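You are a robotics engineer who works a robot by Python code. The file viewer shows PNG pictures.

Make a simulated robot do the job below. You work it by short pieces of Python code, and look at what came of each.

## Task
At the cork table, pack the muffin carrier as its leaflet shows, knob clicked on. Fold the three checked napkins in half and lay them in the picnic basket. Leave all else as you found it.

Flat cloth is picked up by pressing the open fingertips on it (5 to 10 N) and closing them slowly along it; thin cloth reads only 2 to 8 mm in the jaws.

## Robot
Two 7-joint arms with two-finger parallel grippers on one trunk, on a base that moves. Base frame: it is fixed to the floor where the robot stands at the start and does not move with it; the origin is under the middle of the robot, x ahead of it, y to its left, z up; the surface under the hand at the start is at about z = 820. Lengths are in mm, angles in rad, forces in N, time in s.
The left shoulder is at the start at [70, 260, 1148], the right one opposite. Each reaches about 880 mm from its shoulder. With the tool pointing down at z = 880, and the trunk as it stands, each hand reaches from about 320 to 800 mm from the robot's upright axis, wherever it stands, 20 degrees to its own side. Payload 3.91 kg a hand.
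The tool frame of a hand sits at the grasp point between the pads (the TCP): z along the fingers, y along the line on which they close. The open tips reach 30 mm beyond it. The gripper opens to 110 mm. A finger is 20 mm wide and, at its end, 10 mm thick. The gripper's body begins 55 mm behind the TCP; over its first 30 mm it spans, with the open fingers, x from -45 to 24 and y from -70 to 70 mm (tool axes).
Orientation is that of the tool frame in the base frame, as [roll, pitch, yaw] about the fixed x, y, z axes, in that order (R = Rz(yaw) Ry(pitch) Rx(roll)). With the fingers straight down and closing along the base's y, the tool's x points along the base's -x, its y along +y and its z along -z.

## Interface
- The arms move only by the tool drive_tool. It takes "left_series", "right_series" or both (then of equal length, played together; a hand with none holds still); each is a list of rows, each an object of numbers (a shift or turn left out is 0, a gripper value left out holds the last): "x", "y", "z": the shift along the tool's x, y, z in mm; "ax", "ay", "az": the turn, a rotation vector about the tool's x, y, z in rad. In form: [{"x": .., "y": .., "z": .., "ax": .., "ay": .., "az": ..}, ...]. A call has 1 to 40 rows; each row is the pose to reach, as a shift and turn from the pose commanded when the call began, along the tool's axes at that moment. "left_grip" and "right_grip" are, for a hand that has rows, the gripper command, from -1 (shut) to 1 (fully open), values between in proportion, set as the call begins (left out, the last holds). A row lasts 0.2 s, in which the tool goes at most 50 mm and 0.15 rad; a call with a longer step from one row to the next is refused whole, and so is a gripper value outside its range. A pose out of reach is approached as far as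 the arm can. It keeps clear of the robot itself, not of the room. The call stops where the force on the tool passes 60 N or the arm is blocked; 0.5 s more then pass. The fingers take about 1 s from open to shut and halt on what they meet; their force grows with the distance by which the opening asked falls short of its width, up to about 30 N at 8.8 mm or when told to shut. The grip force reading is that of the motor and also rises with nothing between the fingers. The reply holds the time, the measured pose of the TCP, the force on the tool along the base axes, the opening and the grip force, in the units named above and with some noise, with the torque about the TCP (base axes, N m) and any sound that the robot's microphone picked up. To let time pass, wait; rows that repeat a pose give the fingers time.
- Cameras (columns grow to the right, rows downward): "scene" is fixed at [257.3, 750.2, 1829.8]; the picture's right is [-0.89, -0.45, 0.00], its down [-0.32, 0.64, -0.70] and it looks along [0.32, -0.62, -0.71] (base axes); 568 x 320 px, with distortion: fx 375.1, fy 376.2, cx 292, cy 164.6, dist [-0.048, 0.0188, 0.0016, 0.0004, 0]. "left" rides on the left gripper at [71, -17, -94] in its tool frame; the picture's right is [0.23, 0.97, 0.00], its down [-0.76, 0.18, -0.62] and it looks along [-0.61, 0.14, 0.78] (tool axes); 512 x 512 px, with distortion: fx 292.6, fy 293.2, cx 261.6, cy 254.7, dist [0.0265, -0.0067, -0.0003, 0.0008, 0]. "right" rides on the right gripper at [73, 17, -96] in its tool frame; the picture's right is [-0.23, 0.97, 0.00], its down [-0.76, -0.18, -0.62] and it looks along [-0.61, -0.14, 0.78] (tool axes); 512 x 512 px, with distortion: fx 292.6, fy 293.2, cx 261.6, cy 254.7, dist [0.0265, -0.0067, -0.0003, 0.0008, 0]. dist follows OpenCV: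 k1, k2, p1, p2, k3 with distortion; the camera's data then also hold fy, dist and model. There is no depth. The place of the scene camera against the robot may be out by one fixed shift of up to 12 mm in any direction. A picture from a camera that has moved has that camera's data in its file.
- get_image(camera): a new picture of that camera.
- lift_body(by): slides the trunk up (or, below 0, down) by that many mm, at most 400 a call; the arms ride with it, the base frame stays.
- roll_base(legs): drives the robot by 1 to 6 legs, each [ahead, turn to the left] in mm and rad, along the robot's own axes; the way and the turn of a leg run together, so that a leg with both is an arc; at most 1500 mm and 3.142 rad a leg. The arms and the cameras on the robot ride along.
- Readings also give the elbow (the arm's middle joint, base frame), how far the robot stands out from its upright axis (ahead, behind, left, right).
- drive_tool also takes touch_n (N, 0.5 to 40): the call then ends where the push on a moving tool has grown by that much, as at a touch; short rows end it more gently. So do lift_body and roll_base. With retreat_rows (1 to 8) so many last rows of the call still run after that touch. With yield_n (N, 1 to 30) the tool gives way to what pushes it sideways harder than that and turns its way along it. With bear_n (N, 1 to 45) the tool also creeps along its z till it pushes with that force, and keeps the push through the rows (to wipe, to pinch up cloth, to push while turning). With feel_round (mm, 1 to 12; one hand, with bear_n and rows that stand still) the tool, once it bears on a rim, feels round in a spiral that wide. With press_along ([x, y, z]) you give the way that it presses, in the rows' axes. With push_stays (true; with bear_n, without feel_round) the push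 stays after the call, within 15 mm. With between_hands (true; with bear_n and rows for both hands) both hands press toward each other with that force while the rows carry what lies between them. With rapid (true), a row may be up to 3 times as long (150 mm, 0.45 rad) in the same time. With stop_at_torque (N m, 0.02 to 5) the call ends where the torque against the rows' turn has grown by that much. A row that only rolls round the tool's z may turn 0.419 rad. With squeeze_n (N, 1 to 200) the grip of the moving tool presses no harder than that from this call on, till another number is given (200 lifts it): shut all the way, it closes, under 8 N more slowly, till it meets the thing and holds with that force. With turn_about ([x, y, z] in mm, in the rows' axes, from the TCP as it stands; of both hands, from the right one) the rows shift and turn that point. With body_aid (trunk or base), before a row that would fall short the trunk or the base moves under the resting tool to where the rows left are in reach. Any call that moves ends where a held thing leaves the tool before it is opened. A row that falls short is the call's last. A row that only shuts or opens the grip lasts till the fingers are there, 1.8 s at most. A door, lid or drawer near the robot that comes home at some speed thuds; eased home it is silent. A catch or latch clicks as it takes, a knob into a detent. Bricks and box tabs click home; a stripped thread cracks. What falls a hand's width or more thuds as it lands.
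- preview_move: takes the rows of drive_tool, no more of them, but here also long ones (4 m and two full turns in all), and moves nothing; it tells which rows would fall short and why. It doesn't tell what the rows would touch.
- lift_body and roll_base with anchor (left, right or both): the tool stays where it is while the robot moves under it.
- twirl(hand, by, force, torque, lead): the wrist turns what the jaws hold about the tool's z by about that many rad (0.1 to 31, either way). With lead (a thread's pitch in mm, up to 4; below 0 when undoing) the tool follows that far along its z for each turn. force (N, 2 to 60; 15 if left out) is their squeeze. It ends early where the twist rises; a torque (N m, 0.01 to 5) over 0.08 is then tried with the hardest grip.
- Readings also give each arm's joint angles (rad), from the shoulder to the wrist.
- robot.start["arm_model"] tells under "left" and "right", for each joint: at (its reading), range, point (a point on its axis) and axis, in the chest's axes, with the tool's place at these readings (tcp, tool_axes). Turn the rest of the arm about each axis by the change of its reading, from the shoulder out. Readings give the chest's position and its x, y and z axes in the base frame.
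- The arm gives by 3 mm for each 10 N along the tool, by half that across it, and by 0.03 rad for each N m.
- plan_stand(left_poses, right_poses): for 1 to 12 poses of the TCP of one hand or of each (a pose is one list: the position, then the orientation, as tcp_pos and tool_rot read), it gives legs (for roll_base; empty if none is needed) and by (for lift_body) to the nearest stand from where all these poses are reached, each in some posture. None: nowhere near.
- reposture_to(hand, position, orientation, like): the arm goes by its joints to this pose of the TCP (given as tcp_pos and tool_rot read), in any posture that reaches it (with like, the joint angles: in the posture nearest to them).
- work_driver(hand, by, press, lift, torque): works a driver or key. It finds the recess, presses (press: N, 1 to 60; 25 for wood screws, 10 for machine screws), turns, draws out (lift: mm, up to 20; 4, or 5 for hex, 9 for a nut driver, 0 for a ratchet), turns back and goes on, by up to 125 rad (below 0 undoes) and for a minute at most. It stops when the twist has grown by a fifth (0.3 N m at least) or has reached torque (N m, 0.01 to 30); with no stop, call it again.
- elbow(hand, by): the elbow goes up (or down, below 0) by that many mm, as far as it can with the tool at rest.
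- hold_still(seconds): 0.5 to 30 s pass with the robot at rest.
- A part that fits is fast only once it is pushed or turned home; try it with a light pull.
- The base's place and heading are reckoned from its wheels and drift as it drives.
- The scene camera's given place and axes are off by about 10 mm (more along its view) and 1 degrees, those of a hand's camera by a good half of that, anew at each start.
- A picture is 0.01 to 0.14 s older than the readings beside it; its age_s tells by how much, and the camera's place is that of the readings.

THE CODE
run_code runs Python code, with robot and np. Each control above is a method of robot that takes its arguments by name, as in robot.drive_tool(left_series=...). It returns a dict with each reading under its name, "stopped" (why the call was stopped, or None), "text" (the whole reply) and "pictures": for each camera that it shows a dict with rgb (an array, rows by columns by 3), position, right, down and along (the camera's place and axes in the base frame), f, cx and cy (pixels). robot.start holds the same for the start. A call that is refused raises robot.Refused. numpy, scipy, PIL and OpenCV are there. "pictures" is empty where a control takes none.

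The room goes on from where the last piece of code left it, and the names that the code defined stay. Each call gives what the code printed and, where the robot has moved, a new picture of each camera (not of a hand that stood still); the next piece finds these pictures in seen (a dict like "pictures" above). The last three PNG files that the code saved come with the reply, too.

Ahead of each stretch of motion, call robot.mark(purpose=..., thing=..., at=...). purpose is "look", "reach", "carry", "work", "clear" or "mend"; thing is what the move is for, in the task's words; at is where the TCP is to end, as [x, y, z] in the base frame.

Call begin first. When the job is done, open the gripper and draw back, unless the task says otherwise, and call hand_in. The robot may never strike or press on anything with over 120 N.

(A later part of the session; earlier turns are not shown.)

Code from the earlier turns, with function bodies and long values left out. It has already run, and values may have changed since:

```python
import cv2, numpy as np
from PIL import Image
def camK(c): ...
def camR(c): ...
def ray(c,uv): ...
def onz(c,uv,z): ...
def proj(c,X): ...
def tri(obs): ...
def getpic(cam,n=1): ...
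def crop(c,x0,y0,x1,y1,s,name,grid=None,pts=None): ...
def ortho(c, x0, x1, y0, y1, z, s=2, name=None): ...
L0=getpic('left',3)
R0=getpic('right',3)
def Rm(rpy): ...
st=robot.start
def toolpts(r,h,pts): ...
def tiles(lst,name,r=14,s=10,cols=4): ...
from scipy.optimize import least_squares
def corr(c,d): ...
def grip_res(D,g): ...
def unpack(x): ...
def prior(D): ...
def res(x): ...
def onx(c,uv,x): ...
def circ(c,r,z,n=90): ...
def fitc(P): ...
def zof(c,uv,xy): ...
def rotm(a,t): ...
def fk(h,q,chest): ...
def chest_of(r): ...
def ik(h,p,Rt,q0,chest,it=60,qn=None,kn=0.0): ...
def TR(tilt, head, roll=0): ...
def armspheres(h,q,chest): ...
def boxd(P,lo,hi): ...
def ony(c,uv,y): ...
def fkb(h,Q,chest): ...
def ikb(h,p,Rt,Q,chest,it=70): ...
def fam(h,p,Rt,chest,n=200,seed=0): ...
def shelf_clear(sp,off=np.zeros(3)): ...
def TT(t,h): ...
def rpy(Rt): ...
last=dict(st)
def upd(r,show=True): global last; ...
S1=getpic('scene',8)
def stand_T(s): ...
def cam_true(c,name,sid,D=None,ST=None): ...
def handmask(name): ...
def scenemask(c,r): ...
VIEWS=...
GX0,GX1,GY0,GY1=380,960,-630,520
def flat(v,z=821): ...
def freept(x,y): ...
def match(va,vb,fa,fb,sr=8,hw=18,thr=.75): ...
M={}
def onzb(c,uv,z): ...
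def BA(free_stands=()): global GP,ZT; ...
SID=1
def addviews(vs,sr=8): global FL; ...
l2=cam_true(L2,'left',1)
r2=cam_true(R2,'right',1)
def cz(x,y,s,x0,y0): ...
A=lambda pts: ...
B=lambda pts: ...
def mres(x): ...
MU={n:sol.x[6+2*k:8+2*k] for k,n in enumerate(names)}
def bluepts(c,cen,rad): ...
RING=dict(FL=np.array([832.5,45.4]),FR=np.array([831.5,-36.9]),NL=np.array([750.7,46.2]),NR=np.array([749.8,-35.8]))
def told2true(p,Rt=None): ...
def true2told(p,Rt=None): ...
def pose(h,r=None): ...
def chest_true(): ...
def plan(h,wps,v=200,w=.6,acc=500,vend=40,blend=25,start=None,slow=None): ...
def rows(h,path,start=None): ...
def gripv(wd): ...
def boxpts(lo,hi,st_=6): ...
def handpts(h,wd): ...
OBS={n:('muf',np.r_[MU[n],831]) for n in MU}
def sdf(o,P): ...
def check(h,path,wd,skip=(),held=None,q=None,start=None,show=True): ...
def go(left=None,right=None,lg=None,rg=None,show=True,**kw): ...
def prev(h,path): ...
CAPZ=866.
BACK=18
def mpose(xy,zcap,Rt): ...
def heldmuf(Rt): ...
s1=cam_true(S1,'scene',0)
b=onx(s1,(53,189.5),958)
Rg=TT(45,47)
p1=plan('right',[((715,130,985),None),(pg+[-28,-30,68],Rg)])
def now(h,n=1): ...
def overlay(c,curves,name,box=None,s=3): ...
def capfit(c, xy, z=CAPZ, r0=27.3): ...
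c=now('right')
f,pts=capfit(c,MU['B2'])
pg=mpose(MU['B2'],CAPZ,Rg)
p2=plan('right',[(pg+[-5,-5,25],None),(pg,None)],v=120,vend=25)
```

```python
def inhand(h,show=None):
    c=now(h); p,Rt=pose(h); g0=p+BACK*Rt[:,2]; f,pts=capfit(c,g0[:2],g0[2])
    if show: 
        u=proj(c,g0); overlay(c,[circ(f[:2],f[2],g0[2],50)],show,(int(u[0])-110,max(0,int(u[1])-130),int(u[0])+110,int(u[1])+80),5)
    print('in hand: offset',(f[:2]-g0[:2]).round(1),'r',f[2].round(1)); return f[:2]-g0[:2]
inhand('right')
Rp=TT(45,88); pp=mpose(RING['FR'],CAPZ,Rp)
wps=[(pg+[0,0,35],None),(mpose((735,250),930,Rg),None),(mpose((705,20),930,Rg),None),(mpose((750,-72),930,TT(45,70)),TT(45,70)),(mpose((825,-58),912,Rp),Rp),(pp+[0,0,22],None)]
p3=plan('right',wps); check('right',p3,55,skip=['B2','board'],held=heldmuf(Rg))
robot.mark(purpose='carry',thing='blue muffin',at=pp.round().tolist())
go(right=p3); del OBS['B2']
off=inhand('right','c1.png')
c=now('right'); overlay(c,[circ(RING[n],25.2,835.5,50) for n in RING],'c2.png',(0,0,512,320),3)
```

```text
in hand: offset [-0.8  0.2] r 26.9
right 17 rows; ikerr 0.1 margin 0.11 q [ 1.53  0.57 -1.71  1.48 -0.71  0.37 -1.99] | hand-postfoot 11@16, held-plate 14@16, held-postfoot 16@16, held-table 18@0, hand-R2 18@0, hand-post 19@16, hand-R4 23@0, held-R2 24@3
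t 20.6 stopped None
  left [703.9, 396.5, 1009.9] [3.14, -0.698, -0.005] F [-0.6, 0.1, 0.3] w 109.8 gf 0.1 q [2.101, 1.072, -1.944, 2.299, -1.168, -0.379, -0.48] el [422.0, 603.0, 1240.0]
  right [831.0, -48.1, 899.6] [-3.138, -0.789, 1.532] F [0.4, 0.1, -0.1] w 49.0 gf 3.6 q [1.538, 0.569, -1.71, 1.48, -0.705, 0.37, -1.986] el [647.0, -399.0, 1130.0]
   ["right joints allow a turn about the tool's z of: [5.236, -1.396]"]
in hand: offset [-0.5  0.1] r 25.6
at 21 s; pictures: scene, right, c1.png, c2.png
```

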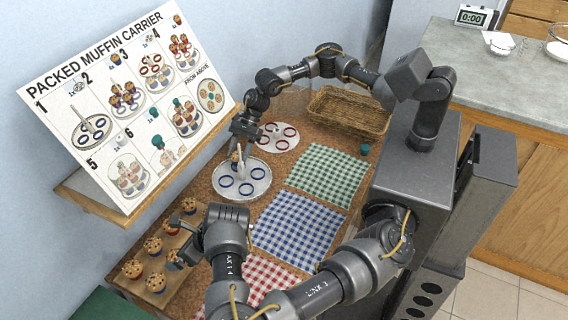

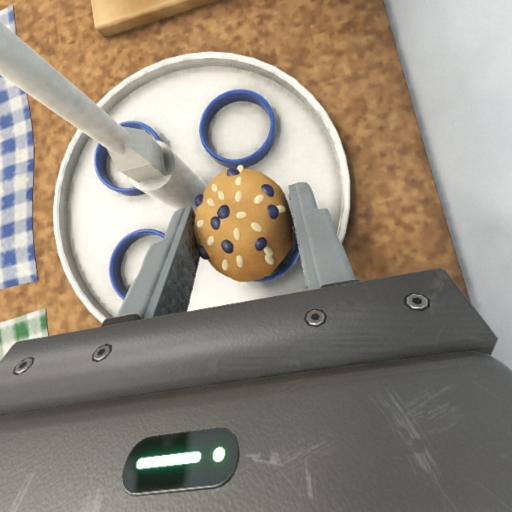

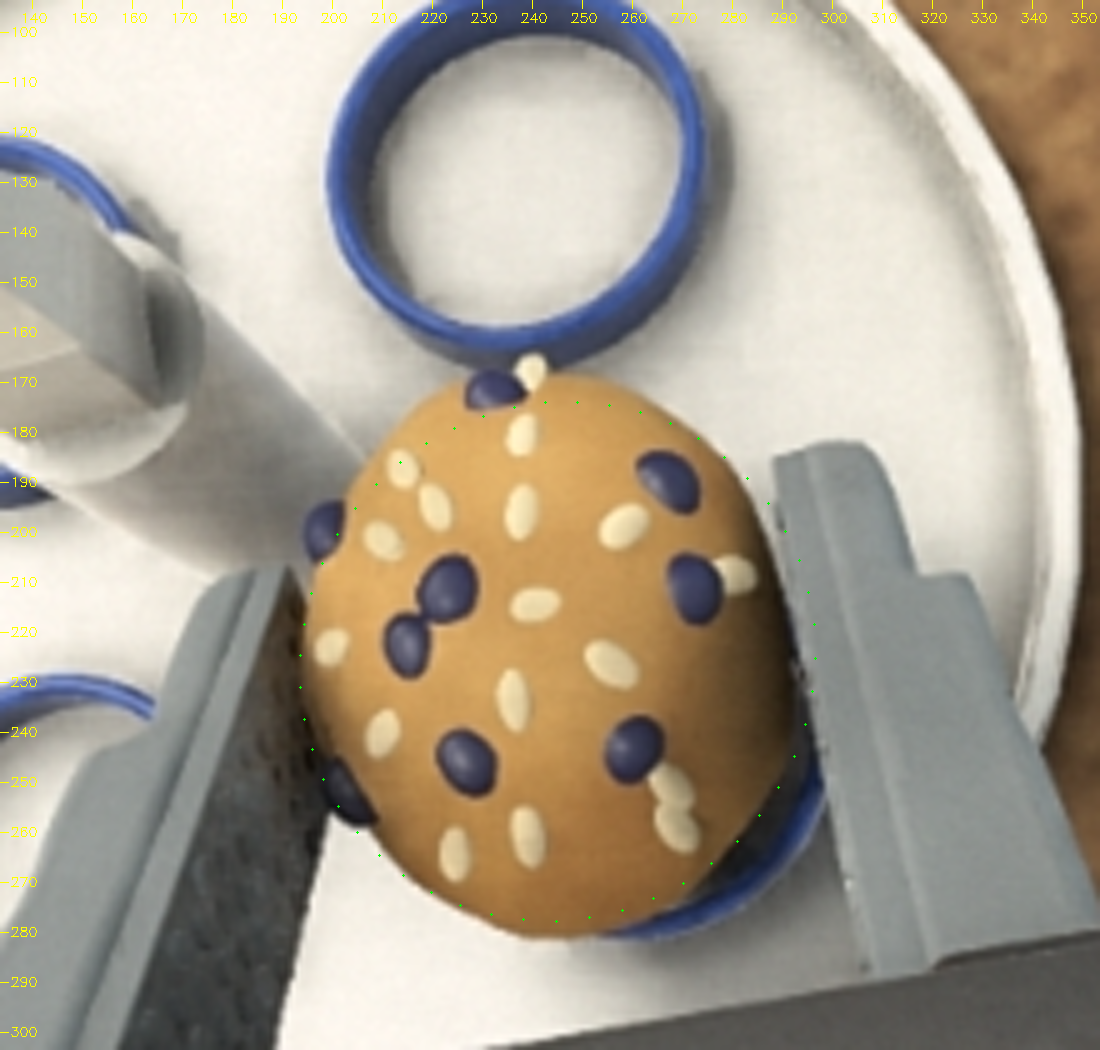

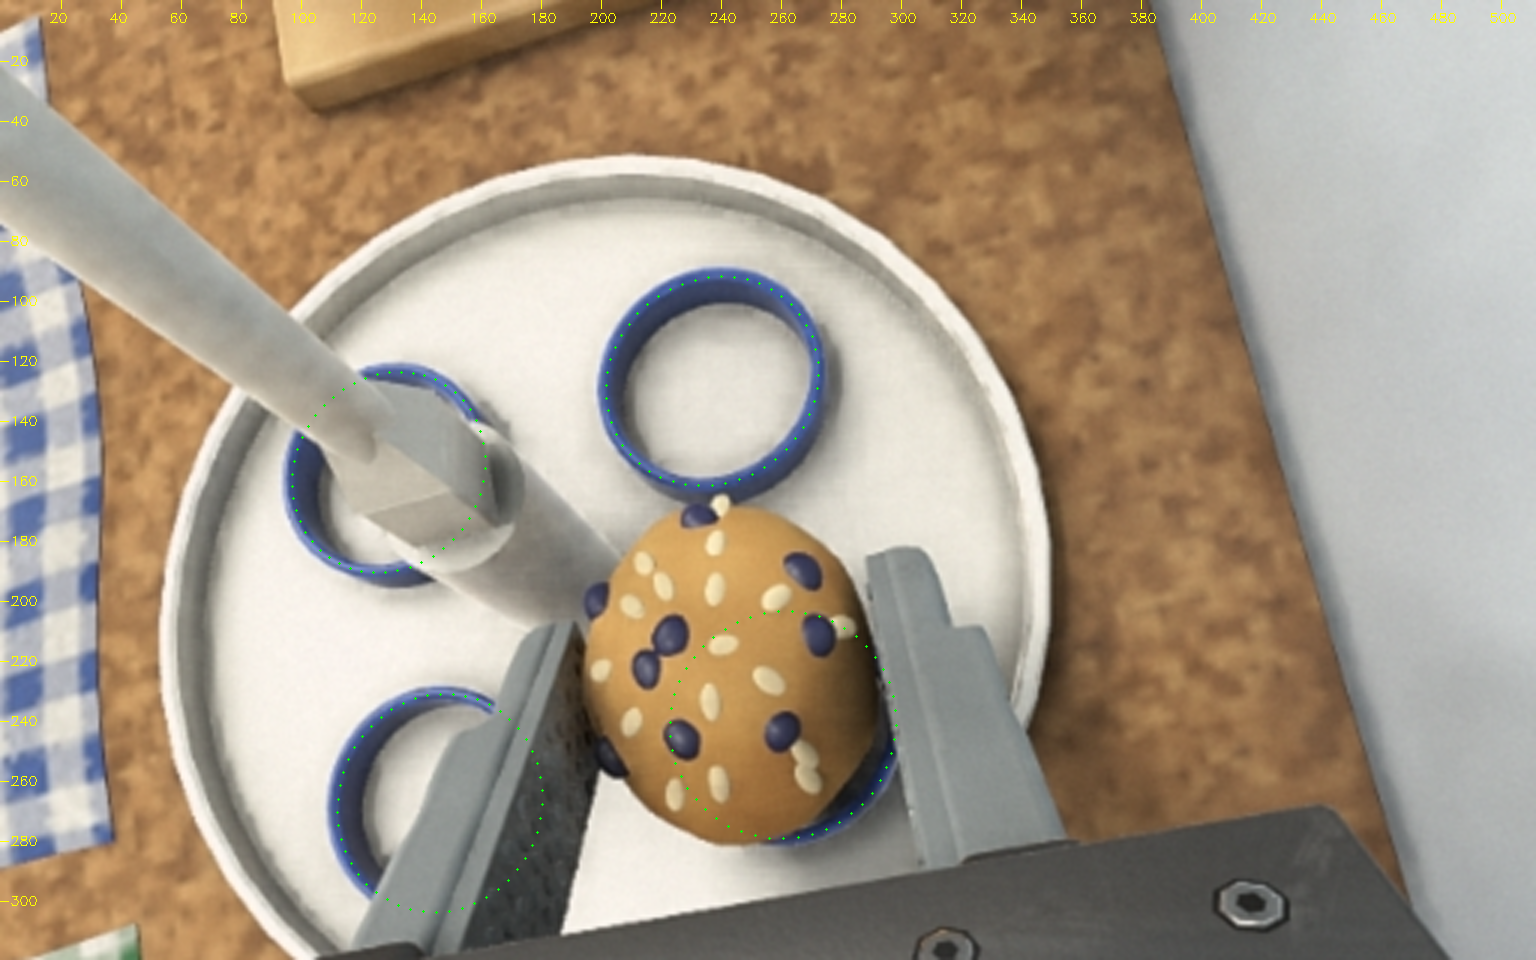

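```python
for z in (824,826,828,830): print(z,[round(np.linalg.norm(onz(c,uv,z)[:2]-RING['FL']),1) for uv in [(208.5,130),(240,101.3),(218,110),(209.5,142)]])
tgt=pp+[0.5,0,-2.5]
p4=plan('right',[(tgt,None)],v=50,vend=20)
r=go(right=p4,touch_n=3)
```

```text
824 [np.float64(24.7), np.float64(25.9), np.float64(26.8), np.float64(23.5)]
826 [np.float64(23.8), np.float64(24.6), np.float64(25.3), np.float64(23.0)]
828 [np.float64(22.9), np.float64(23.2), np.float64(23.9), np.float64(22.6)]
830 [np.float64(22.1), np.float64(21.9), np.float64(22.5), np.float64(22.2)]
t 22.6 stopped stopped in row 3 (right hand): the force on the tool changed by as much as was asked; the commanded pose now lies on the row's line, as far along as the tool got
  left [703.6, 396.6, 1009.9] [3.14, -0.698, -0.005] F [-0.4, -0.2, 0.1] w 109.8 gf 0.1 q [2.101, 1.072, -1.944, 2.299, -1.168, -0.379, -0.48] el [422.0, 603.0, 1240.0]
  right [830.8, -47.9, 877.4] [-3.138, -0.789, 1.532] F [0.3, 0.7, 1.2] w 49.0 gf 3.4 q [1.501, 0.56, -1.723, 1.459, -0.681, 0.361, -2.014] el [648.0, -397.0, 1117.0]
   ["right joints allow a turn about the tool's z of: [5.411, -1.396]", "stopped in row 3 (right hand): the force on the tool changed by as much as was asked; the commanded pose now lies on the row's line, as far along as the tool got"]
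at 23 s; pictures: scene, right
```

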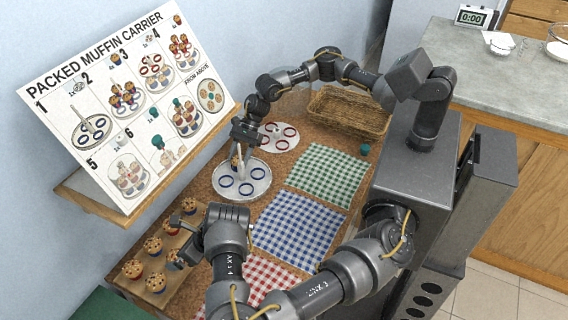

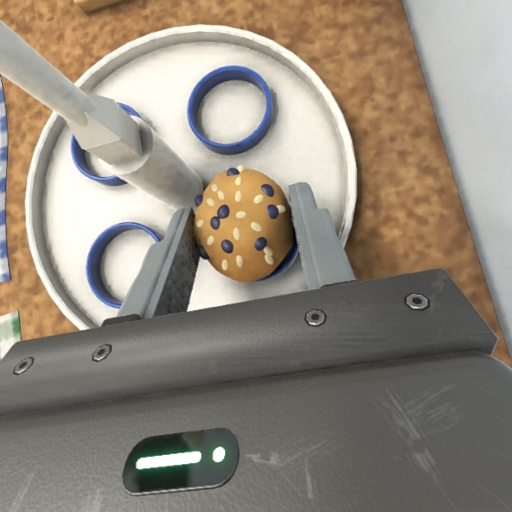

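```python
OBS['mFR']=('muf',np.r_[RING['FR'],828])
p,Rt=pose('right')
pr=plan('right',[(p+[0,-22,32],None),(p+[-15,-80,85],None),((745,-235,985),TT(45,50))]); check('right',pr,66,skip=['mFR'])
Rg=TT(45,-25); pg=mpose(MU['B1'],CAPZ,Rg)
pl=plan('left',[(pg+[-30,12,62],Rg)],v=120); q=check('left',pl,72)
p2=plan('left',[(pg+[-5,2,25],None),(pg,None)],start=pl[-1]); q=check('left',p2,72,skip=['B1'],q=q,start=pl[-1])
Rp=TT(45,-88); pp=mpose(RING['FL'],CAPZ-2,Rp)
wps=[(pg+[0,0,25],None),(mpose((715,440),900,Rg),None),(mpose((705,200),900,TT(45,-45)),TT(45,-45)),(mpose((760,112),895,TT(45,-70)),TT(45,-70)),(mpose((826,70),888,Rp),Rp),(pp+[0,0,18],None)]
p3=plan('left',wps,start=p2[-1]); q3=check('left',p3,52,skip=['B1','board'],held=heldmuf(Rg),q=q,start=p2[-1])
```

```text
right 11 rows; ikerr 0.0 margin 0.32 q [ 1.7   1.19 -1.61  2.2  -0.83 -0.09 -1.37] | hand-postfoot 14@0, hand-plate 14@0, hand-post 22@0, hand-table 33@0
left 6 rows; ikerr 0.0 margin 0.23 q [ 1.84  1.31 -1.98  1.87 -0.62 -0.01 -1.53] | hand-shelf 35@0, hand-B1 44@5
left 4 rows; ikerr 0.1 margin 0.54 q [ 1.68  1.2  -2.03  1.75 -0.43 -0.04 -1.56] | hand-R1 8@3, hand-board 19@3, hand-table 30@3, hand-R3 35@3
left 18 rows; ikerr 0.1 margin 0.25 q [ 1.64  0.3  -1.98  1.3  -0.46  0.53 -1.89] | held-plate 8@17, hand-postfoot 11@17, hand-R2 14@10, held-postfoot 16@17, held-table 16@0, hand-R1 17@0, hand-post 19@17, arm-shelf 19@16
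at 23 s; pictures: none, as the robot has not moved
```

```python
Rg=TT(45,-40); pg=mpose(MU['B1'],CAPZ,Rg)
robot.mark(purpose='clear',thing='blue muffin',at=[745,-235,985])
go(right=[pose('right')],rg=66,show=False)
pl=plan('left',[(pg+[-26,22,60],Rg)],v=110); q=check('left',pl,72)
p,Rt=pose('right')
pr=plan('right',[(p+[0,-22,32],None),(p+[-15,-80,85],None),((745,-235,985),TT(45,50))])
robot.mark(purpose='reach',thing='blue muffin',at=pg.round().tolist())
go(left=pl,right=pr,lg=72)
c=now('left'); f,_=capfit(c,MU['B1']); print(f,MU['B1'])
overlay(c,[circ(f[:2],f[2],CAPZ,50)],'c1.png',(60,0,512,320),3)
c=now('right'); overlay(c,[circ(RING['FR'],27.5,863,50)],'c2.png',(0,0,512,320),3)
```

```text
left 7 rows; ikerr 0.0 margin 0.23 q [ 1.84  1.27 -2.    1.67 -0.63  0.31 -1.8 ] | hand-shelf 34@0, hand-B1 44@6
t 25.8 stopped None
  left [754.2, 495.5, 938.7] [-3.142, -0.785, -0.695] F [-0.3, -0.1, 0.2] w 71.8 gf 0.0 q [1.806, 1.278, -1.955, 1.676, -0.646, 0.302, -1.808] el [371.0, 635.0, 1166.0]
  right [744.9, -233.2, 985.3] [3.14, -0.784, 0.878] F [0.6, 0.3, 0.2] w 65.7 gf 0.1 q [1.67, 1.185, -1.578, 2.196, -0.853, -0.087, -1.368] el [494.0, -572.0, 1162.0]
   ["left joints allow a turn about the tool's z of: [1.222, -4.887]", "right joints allow a turn about the tool's z of: [4.363, -1.571]"]
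[790.833 464.21   27.689] [791.71  463.546]
at 26 s; pictures: scene, right, left, c1.png, c2.png
```

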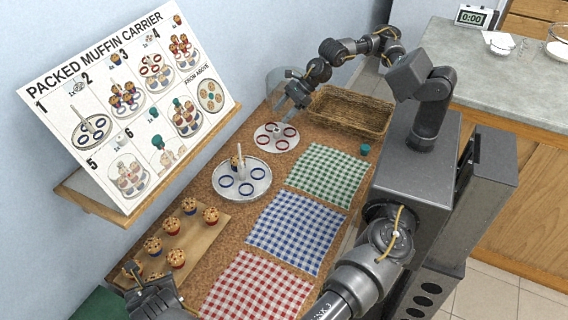

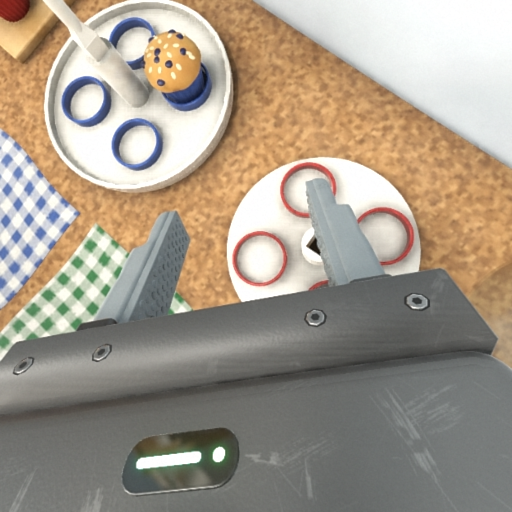

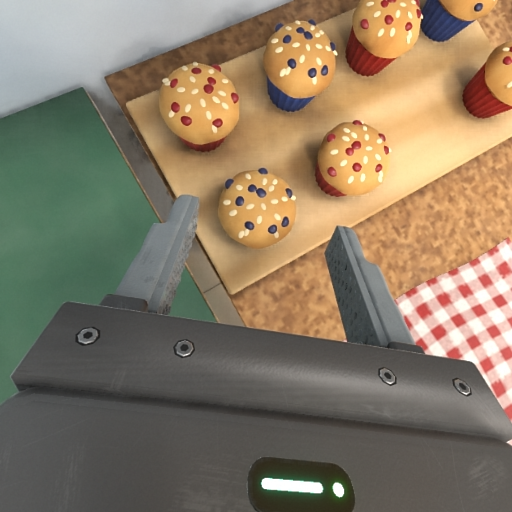

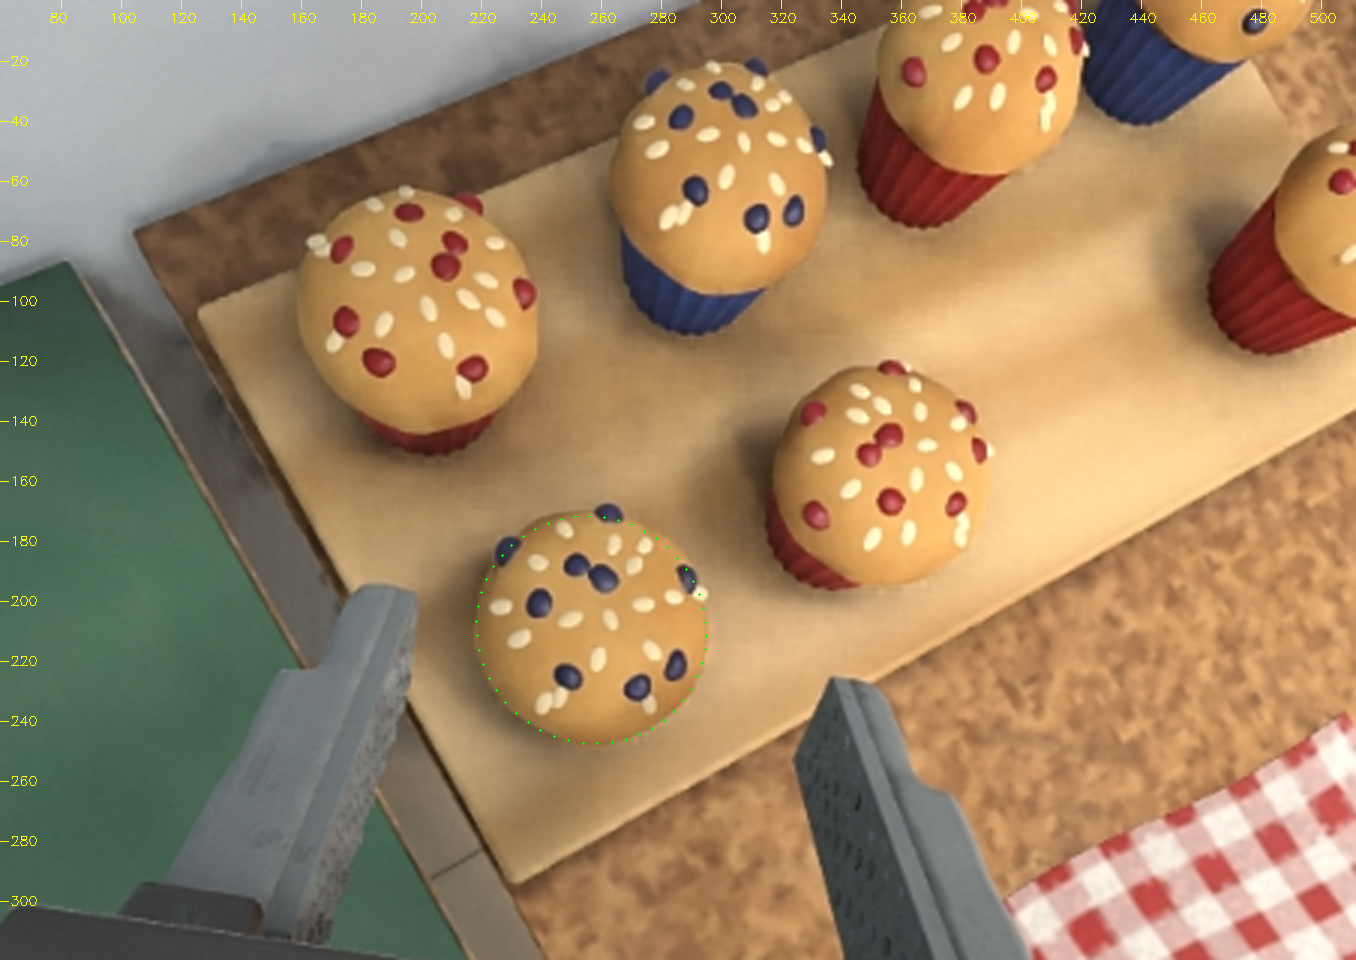

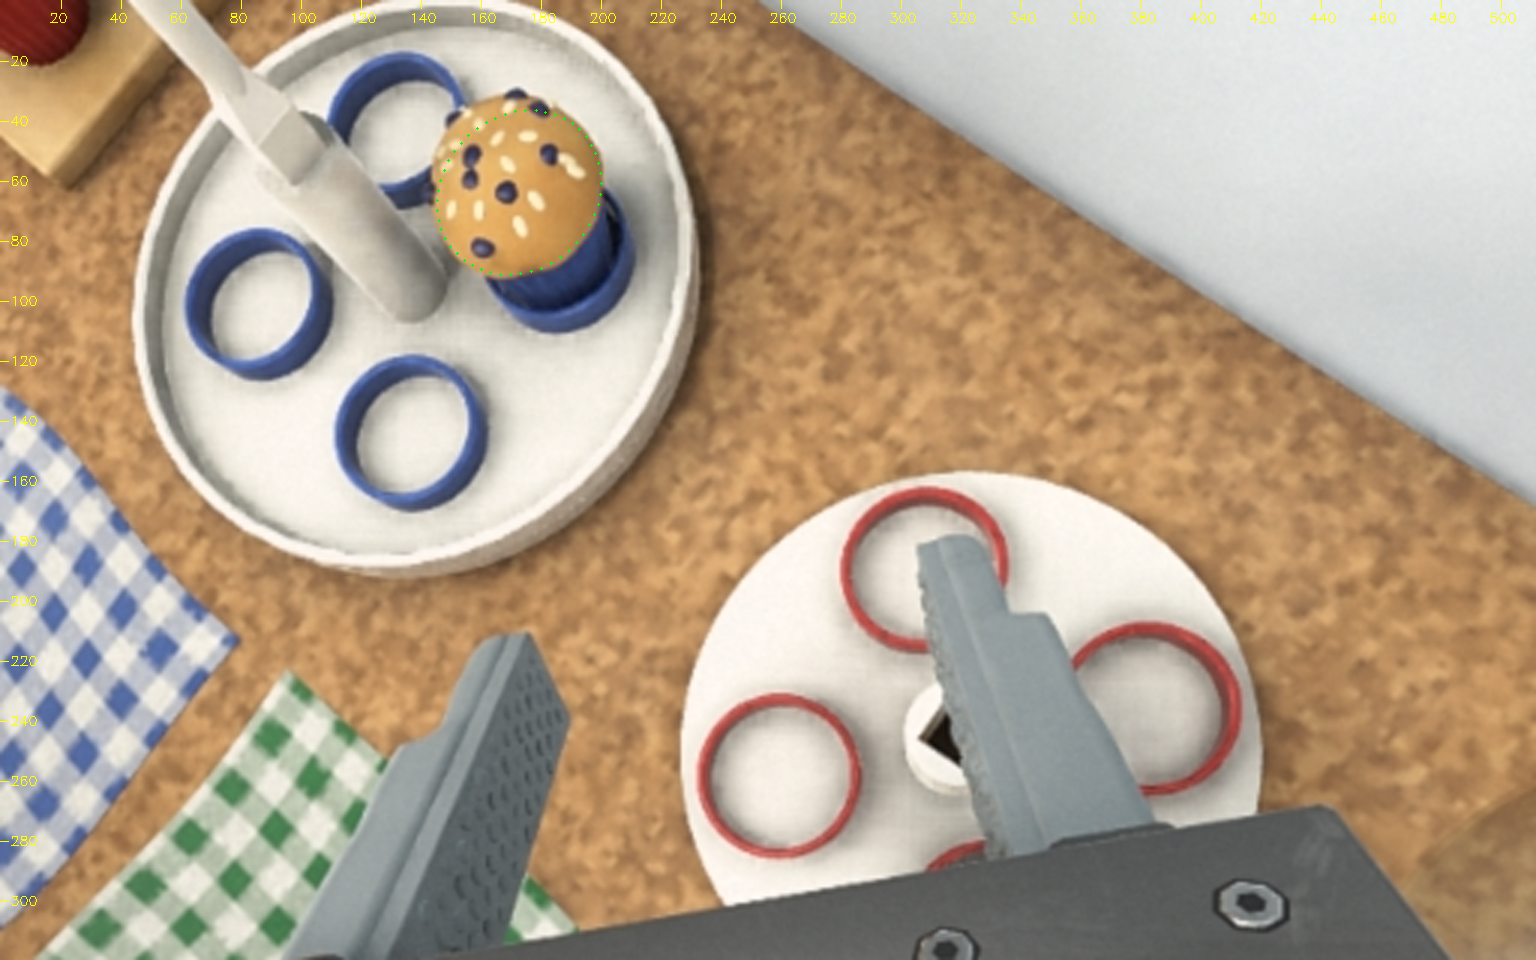

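```python
RT1=now('right',2)
def pick(h,n,Rg,sq=4.5,refine=True):
    if refine:
        f,_=capfit(now(h),MU[n]); d=f[:2]-MU[n]; print('cap',f,'delta',d)
        if np.linalg.norm(d)<4: MU[n]=MU[n]+.7*d
    pg=mpose(MU[n],CAPZ,Rg); hd=Rg[:,2]*[1,1,0]; hd/=np.linalg.norm(hd)
    p2=plan(h,[(pg-6*hd+[0,0,25],Rg),(pg,None)],v=120,vend=25); check(h,p2,72,skip=[n])
    go(**{h:p2},show=False)
    go(**{h:[p2[-1]],h[0]+'g':0},squeeze_n=sq,show=False); print('grip',last[h+'_grip_width'],last[h+'_grasp_force'],last[h+'_ft_force'])
    del OBS[n]; return pg
pg=pick('left','B1',Rg)
Rp=TT(45,-88); pp=mpose(RING['FL'],CAPZ-2,Rp)
wps=[(pg+[0,0,25],None),(mpose((715,440),900,Rg),None),(mpose((705,200),900,TT(45,-50)),TT(45,-50)),(mpose((760,112),895,TT(45,-70)),TT(45,-70)),(mpose((826,70),888,Rp),Rp),(pp+[0,0,18],None)]
p3=plan('left',wps); q3=check('left',p3,52,skip=['board'],held=heldmuf(Rg))
if 40<last['left_grip_width']<58:
    robot.mark(purpose='carry',thing='blue muffin',at=pp.round().tolist())
    go(left=p3); off=inhand('left')
    c=now('left'); overlay(c,[circ(RING[n],25.2,835.8,50) for n in RING],'c2.png',(0,0,512,320),3)
```

```text
cap [790.823 464.289  27.645] delta [-0.887  0.742]
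left 4 rows; ikerr 0.1 margin 0.58 q [ 1.65  1.17 -1.98  1.6  -0.47  0.26 -1.81] | hand-R1 15@3, hand-board 19@3, hand-R3 25@3, hand-table 30@3
grip 57.4 4.5 [-0.2, -0.4, 0.2]
left 17 rows; ikerr 0.1 margin 0.29 q [ 1.64  0.3  -1.97  1.3  -0.47  0.53 -1.89] | held-plate 8@16, hand-postfoot 11@16, hand-R2 14@10, held-table 16@0, held-postfoot 17@16, hand-post 19@16, arm-shelf 19@15, hand-R1 20@0
t 32.1 stopped None
  left [831.7, 60.2, 894.7] [3.138, -0.785, -1.532] F [-0.1, -0.6, -0.2] w 50.9 gf 2.0 q [1.628, 0.298, -1.95, 1.292, -0.496, 0.525, -1.909] el [625.0, 383.0, 1157.0]
  right [745.2, -233.5, 985.0] [3.14, -0.782, 0.88] F [0.5, 0.6, 0.1] w 65.7 gf 0.1 q [1.689, 1.185, -1.611, 2.196, -0.836, -0.087, -1.372] el [494.0, -572.0, 1166.0]
   ["left joints allow a turn about the tool's z of: [1.396, -5.411]"]
in hand: offset [-0.9  1.9] r 24.9
at 32 s; pictures: scene, left, c2.png
```

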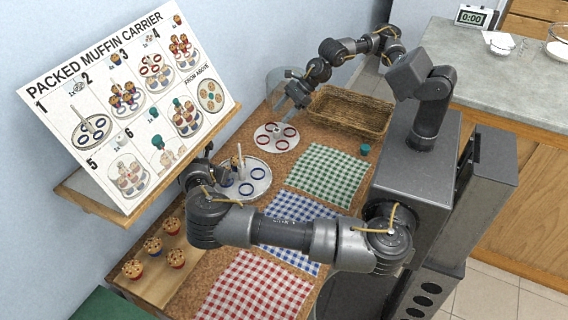

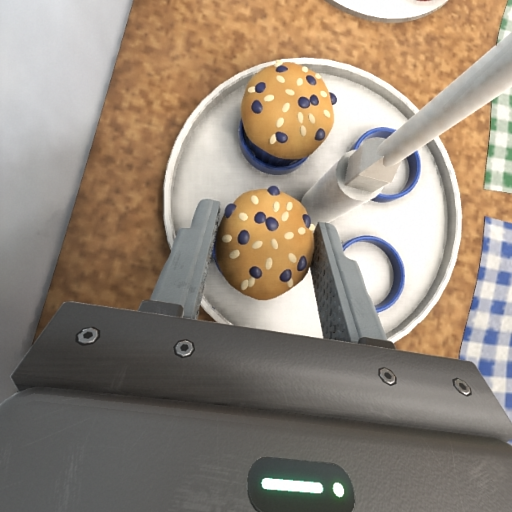

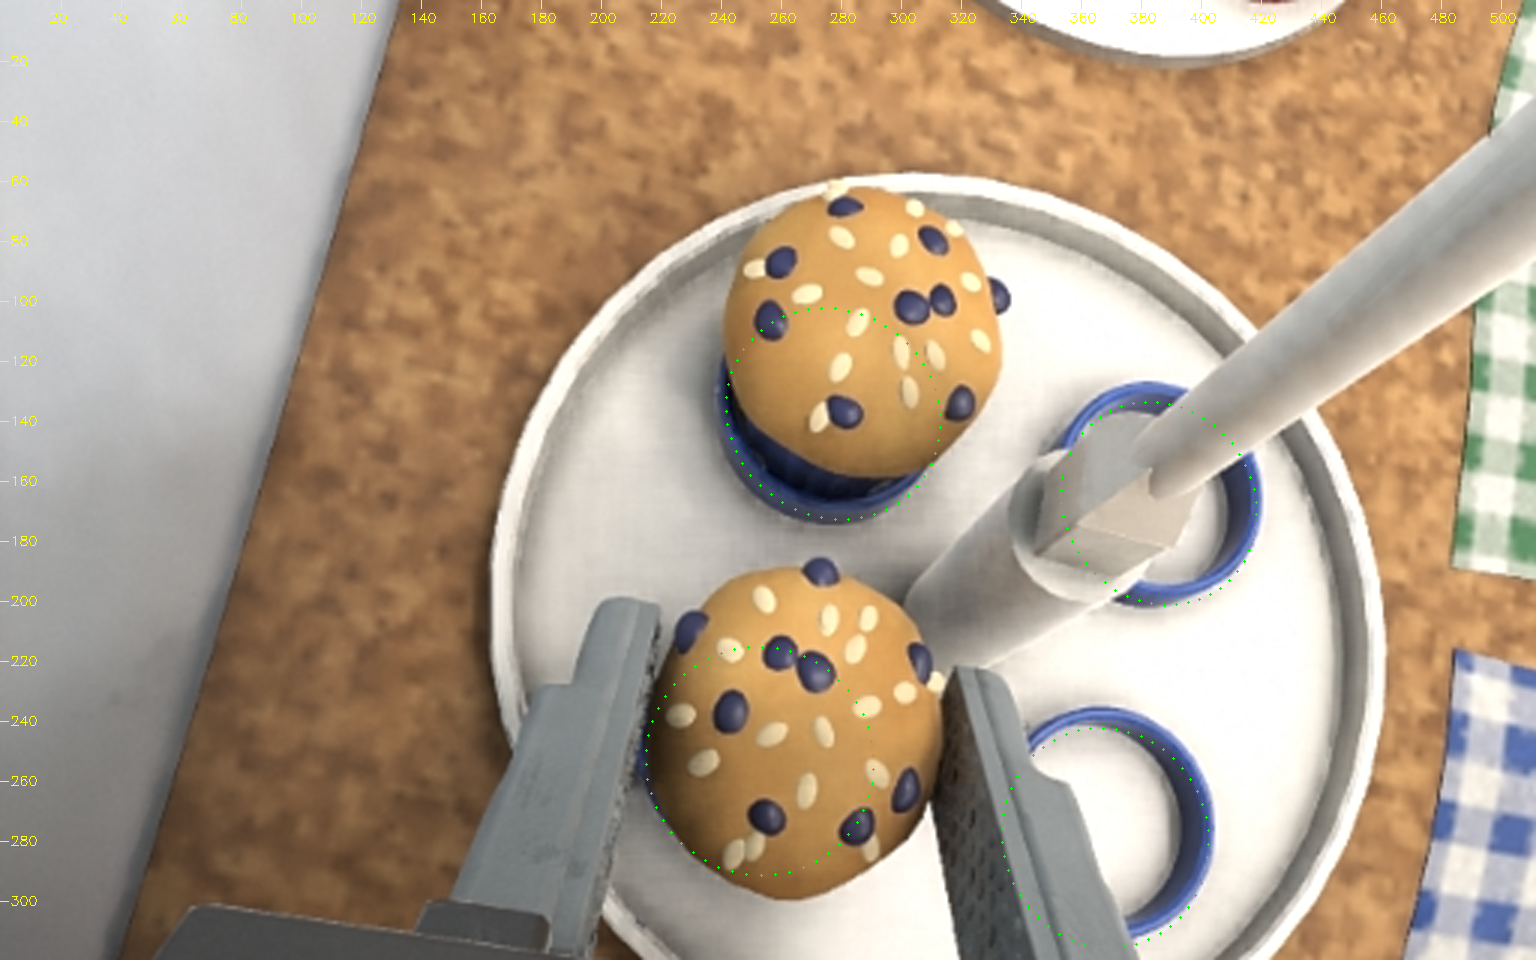

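```python
def ringfit(c,cen,ztop=835.8,zbot=828,col='b',ri=23.6,ro=26.8,excl=None):
    # edges of the coloured band along radial lines, compared with the silhouette of a short tube
    im=c['rgb'].astype(np.float32); ch=(im[...,2]-im[...,0]) if col=='b' else (im[...,0]-im[...,1]); ch=ch/(im.sum(2)/3+60)
    thr=.2 if col=='b' else .22; zm=(ztop+zbot)/2; rr=np.arange(14,36,.2); I=[];O=[]
    for t in np.linspace(0,2*np.pi,90,endpoint=False):
        uv=proj(c,np.c_[cen[0]+rr*np.cos(t),cen[1]+rr*np.sin(t),np.full(len(rr),zm)]).astype(np.float32)
        v=cv2.remap(ch,uv[None,:,0],uv[None,:,1],cv2.INTER_LINEAR)[0]; g=cv2.remap(im.mean(2),uv[None,:,0],uv[None,:,1],cv2.INTER_LINEAR)[0]
        if v.max()<thr*1.5: continue
        m=v>v.max()/2; k=np.nonzero(m)[0]
        if k[0]<8 or k[-1]>len(rr)-9 or len(k)!=k[-1]-k[0]+1: continue
        if abs(v[k[0]-8])>.13 or abs(v[k[-1]+8])>.13: continue
        I.append(uv[k[0]]);O.append(uv[k[-1]])
    if len(I)<15: return None
    I=np.array(I);O=np.array(O); It,Ib,Ot,Ob=[onzb(c,a,z)[:,:2] for a in(I,O) for z in(ztop,zbot)]
    n=lambda P,x:np.linalg.norm(P-x[:2],axis=1)
    s=least_squares(lambda x:np.r_[np.maximum(n(It,x),n(Ib,x))-x[2],np.minimum(n(Ot,x),n(Ob,x))-x[3]],np.r_[cen,ri,ro],loss='cauchy',f_scale=.4)
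    return np.r_[s.x,len(I),np.median(np.abs(s.fun))].round(2)
cl=now('left',2); cr=now('right',2)
for n in RING:
    print(n,RING[n]); 
    for nm,cc in(('r2',r2),('RT1',RT1),('cr',cr),('cl',cl)): print('   ',nm,ringfit(cc,RING[n]))
overlay(cr,[circ(RING[n],25.2,835.8,50) for n in RING],'c2.png',(0,0,280,220),5)
va=[dict(c=getpic('left',2),n='left',s=1,m=handmask('left')),dict(c=getpic('right',2),n='right',s=1,m=handmask('right'))]
print(tri([(r2,(193.5,162.5))]+[(l2,(440,263.7))]))
a=ortho(cl,660,960,-200,200,819,3);b=ortho(cr,660,960,-200,200,819,3)
Image.fromarray(a).save('o1.png');Image.fromarray(b).save('o2.png')
def shift(ca,cb,x,y,z=819,hw=22,sr=8):
    A_=cv2.cvtColor(ortho(ca,x-hw-sr,x+hw+sr,y-hw-sr,y+hw+sr,z,2),cv2.COLOR_RGB2GRAY);B_=cv2.cvtColor(ortho(cb,x-hw-sr,x+hw+sr,y-hw-sr,y+hw+sr,z,2),cv2.COLOR_RGB2GRAY)
    return A_,B_
```

```text
FL [832.5  45.4]
    r2 [833.8   45.71  24.55  26.05  68.     0.23]
    RT1 [834.36  46.88  24.34  26.29  38.     0.16]
    cr None
    cl None
FR [831.5 -36.9]
    r2 [832.21 -37.01  25.06  26.53  51.     0.13]
    RT1 None
    cr None
    cl None
NL [750.7  46.2]
    r2 [751.4   46.8   24.49  26.31  90.     0.18]
    RT1 [751.97  47.66  24.36  26.24  82.     0.18]
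    cr [752.07  47.78  24.34  26.23  80.     0.18]
    cl [749.64  42.49  25.04  26.28  25.     0.39]
NR [749.8 -35.8]
    r2 [750.58 -36.07  24.24  26.66  67.     0.12]
    RT1 [750.85 -34.42  24.5   26.06  89.     0.19]
    cr [751.03 -34.25  24.52  25.98  88.     0.21]
    cl [749.1  -40.75  25.06  26.34  38.     0.37]
(array([738.073, 163.66 , 829.188]), [array([ 0.3, -0.5]), array([-0.2,  0.5])])
at 32 s; pictures: c2.png, o1.png, o2.png
```

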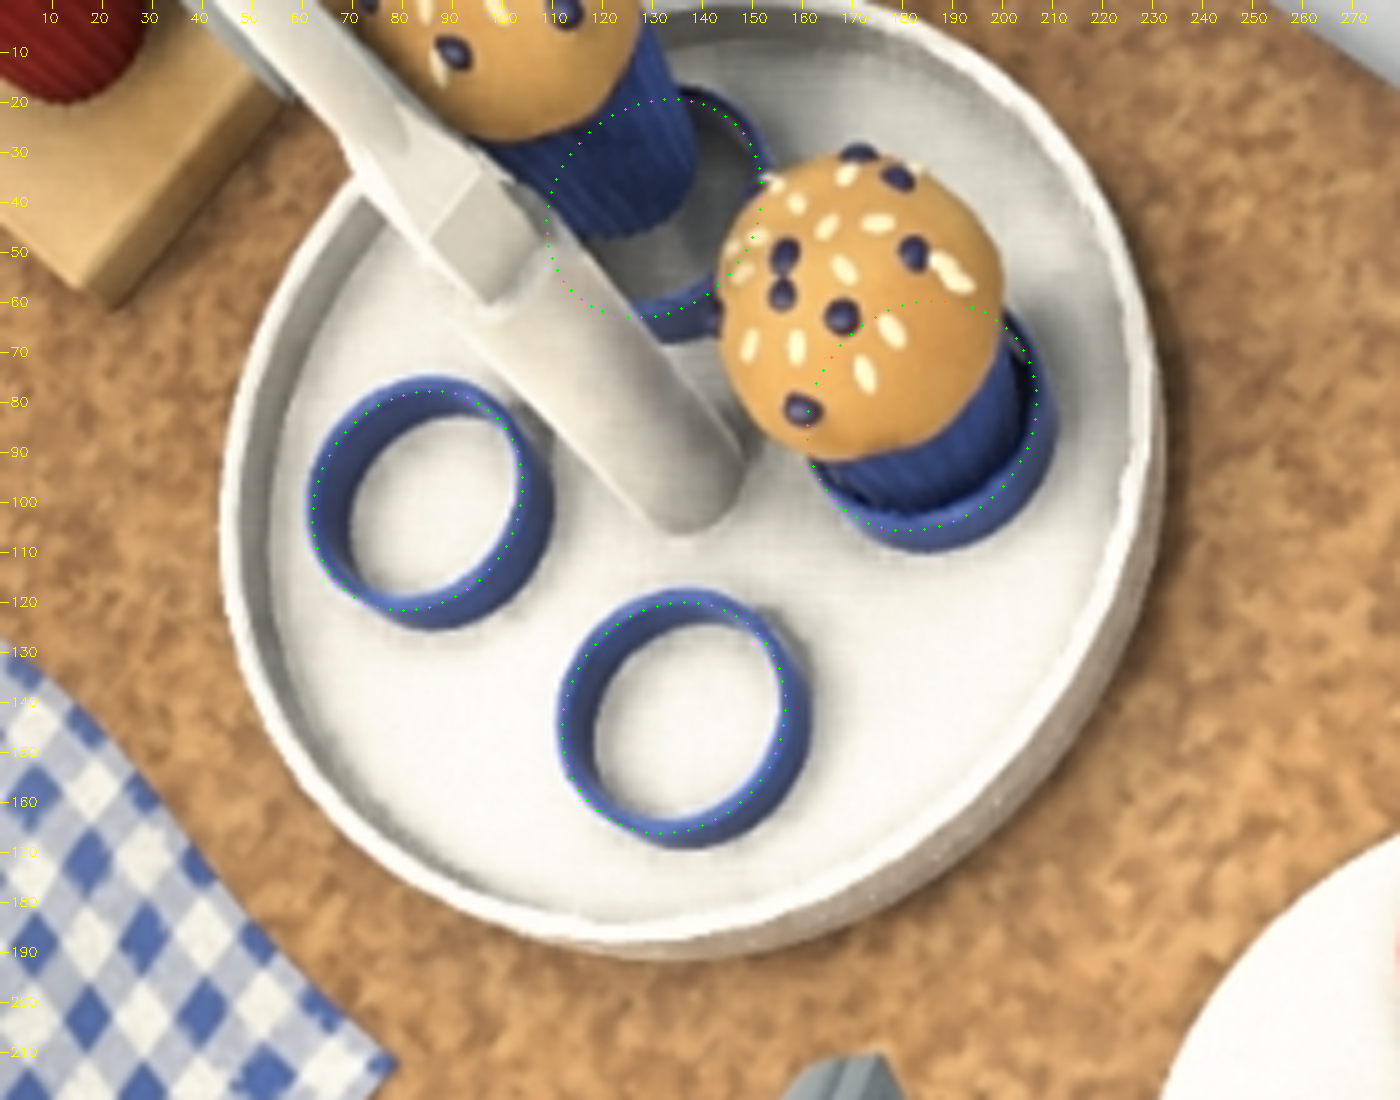

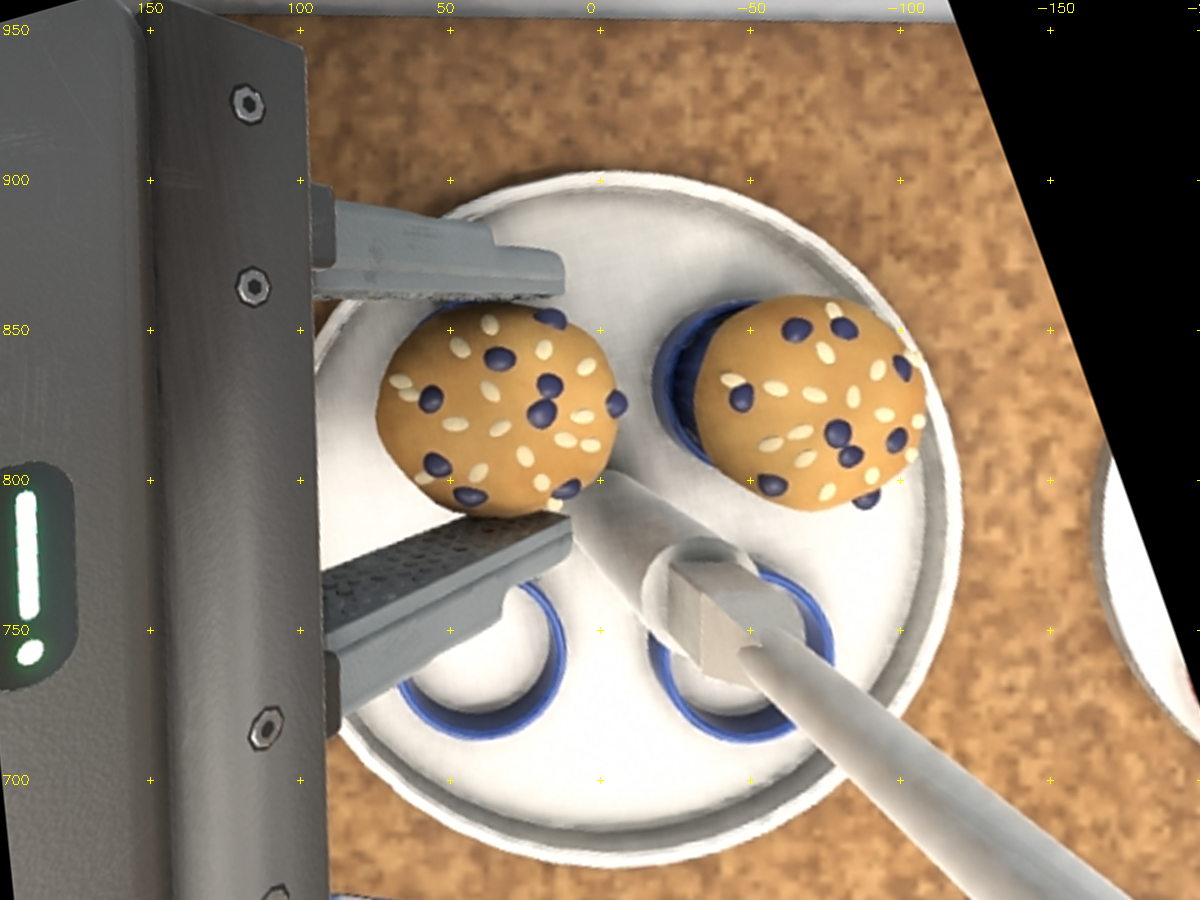

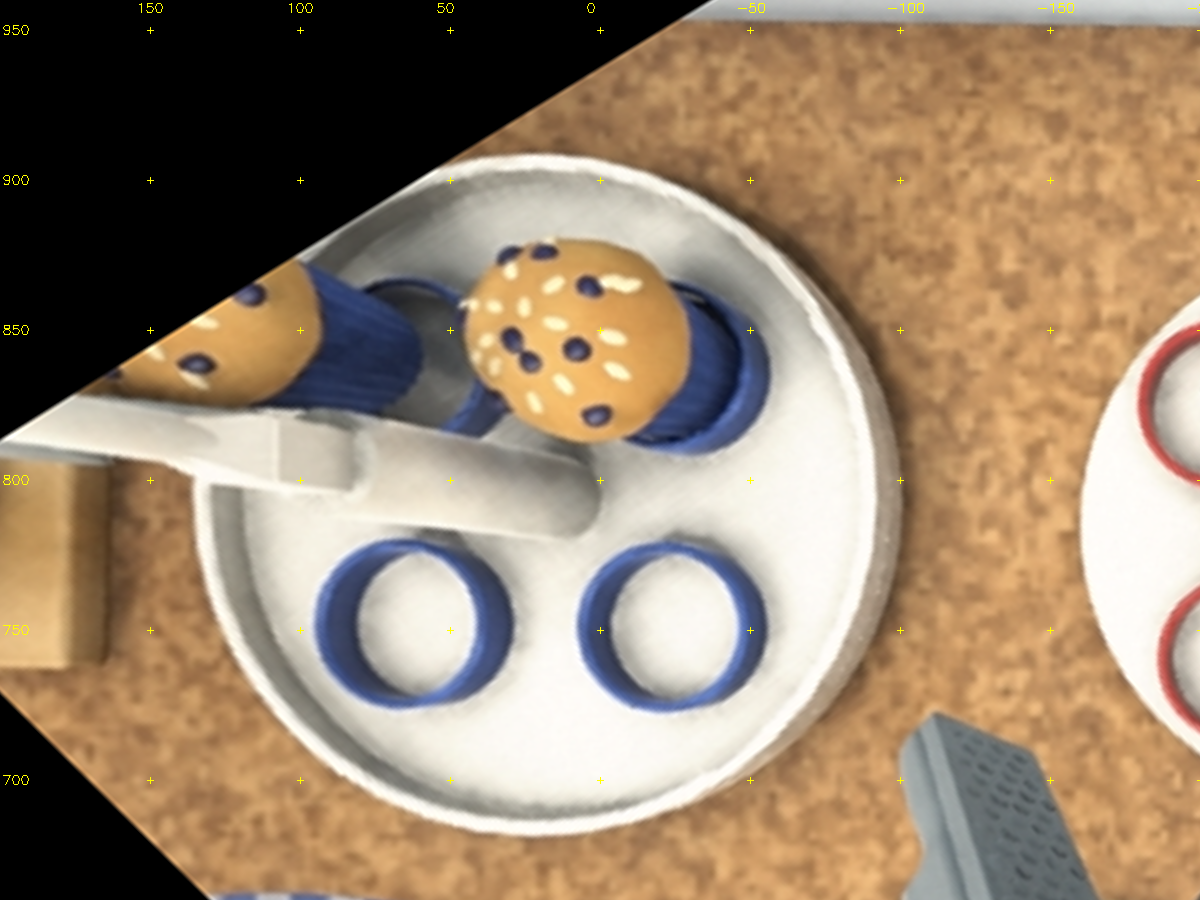

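```python
def handmask2(name,wd):
    m=handmask(name); c=cam_true(L0 if name=='left' else R0,name,0)
    for sg in(1,-1):
        P=np.array([[x,sg*y,z] for x in(-12,12) for y in(wd/2-2,wd/2+16) for z in(-50,32)])
        cv2.fillConvexPoly(m,cv2.convexHull(proj(c,toolpts(st,name,P)).astype(np.int32)),0)
    return m
va[0]['m']=handmask2('left',51); va[1]['m']=handmask2('right',66)
def match2(fa,fb,pts,sr=8,hw=11,thr=.7):
    out=[]
    for x,y in pts:
        i,j=x-GX0,y-GY0; H=hw+sr
        if i+H>=GX1-GX0: continue
        if not fa[1][i-hw:i+hw+1,j-hw:j+hw+1].all() or not fb[1][i-hw-3:i+hw+4,j-hw-3:j+hw+4].all(): continue
        r=cv2.matchTemplate(fb[0][i-H:i+H+1,j-H:j+H+1],fa[0][i-hw:i+hw+1,j-hw:j+hw+1],cv2.TM_CCOEFF_NORMED)
        a,b=np.unravel_index(r.argmax(),r.shape)
        if r[a,b]<thr or a in(0,2*sr) or b in(0,2*sr): continue
        da=.5*(r[a-1,b]-r[a+1,b])/(r[a-1,b]-2*r[a,b]+r[a+1,b]); db=.5*(r[a,b-1]-r[a,b+1])/(r[a,b-1]-2*r[a,b]+r[a,b+1])
        out.append(np.r_[proj(fa[2],[x,y,821]),proj(fb[2],[x+a+da-sr,y+b+db-sr,821]),0,a+da-sr,b+db-sr])
    return np.array(out)
cork=[(x,y) for x in range(682,940,18) for y in range(-200,140,18) if np.hypot(x-794,y-4)>132 and np.hypot(x-783,y+251)>116]
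n0=len(VIEWS); VIEWS.extend(va); FL=[flat(v) for v in VIEWS]
for j in range(n0,len(VIEWS)):
    for i in range(2,j):
        m=match2(FL[i],FL[j],cork); m2=match(VIEWS[i],VIEWS[j],FL[i],FL[j])
        m=np.vstack([a for a in(m,m2) if len(a)]) if len(m)+len(m2) else []
        if len(m)>2: M[i,j]=m; print(i,j,len(m),np.median(m[:,5:],0),m[:,5:].std(0))
for z in (843,846,849):
    P=np.array([onz(cr,uv,z)[:2] for uv in[(120,47.2),(138.7,33),(130,44.5),(135.5,39.5)]])
    s=least_squares(lambda x:np.linalg.norm(P-x,axis=1)-19,[832,50]); print(z,s.x,s.fun)
```

```text
5 8 3 [ 4.756 -1.004] [0.168 0.318]
7 8 10 [ 2.071 -1.335] [0.231 0.203]
2 9 3 [ 2.52  -3.879] [0.342 0.06 ]
4 9 4 [ 2.308 -5.453] [0.395 0.774]
5 9 8 [ 2.601 -2.103] [0.364 0.348]
6 9 3 [ 0.692 -5.612] [0.315 0.128]
7 9 13 [ 1.503 -2.152] [0.298 0.39 ]
8 9 15 [-0.706 -0.835] [0.308 0.236]
843 [834.832  52.432] [-0.096 -0.121  0.085  0.082]
846 [833.942  49.086] [-0.123 -0.151  0.114  0.099]
849 [833.053  45.74 ] [-0.148 -0.18   0.141  0.116]
at 32 s; pictures: none, as the robot has not moved
```

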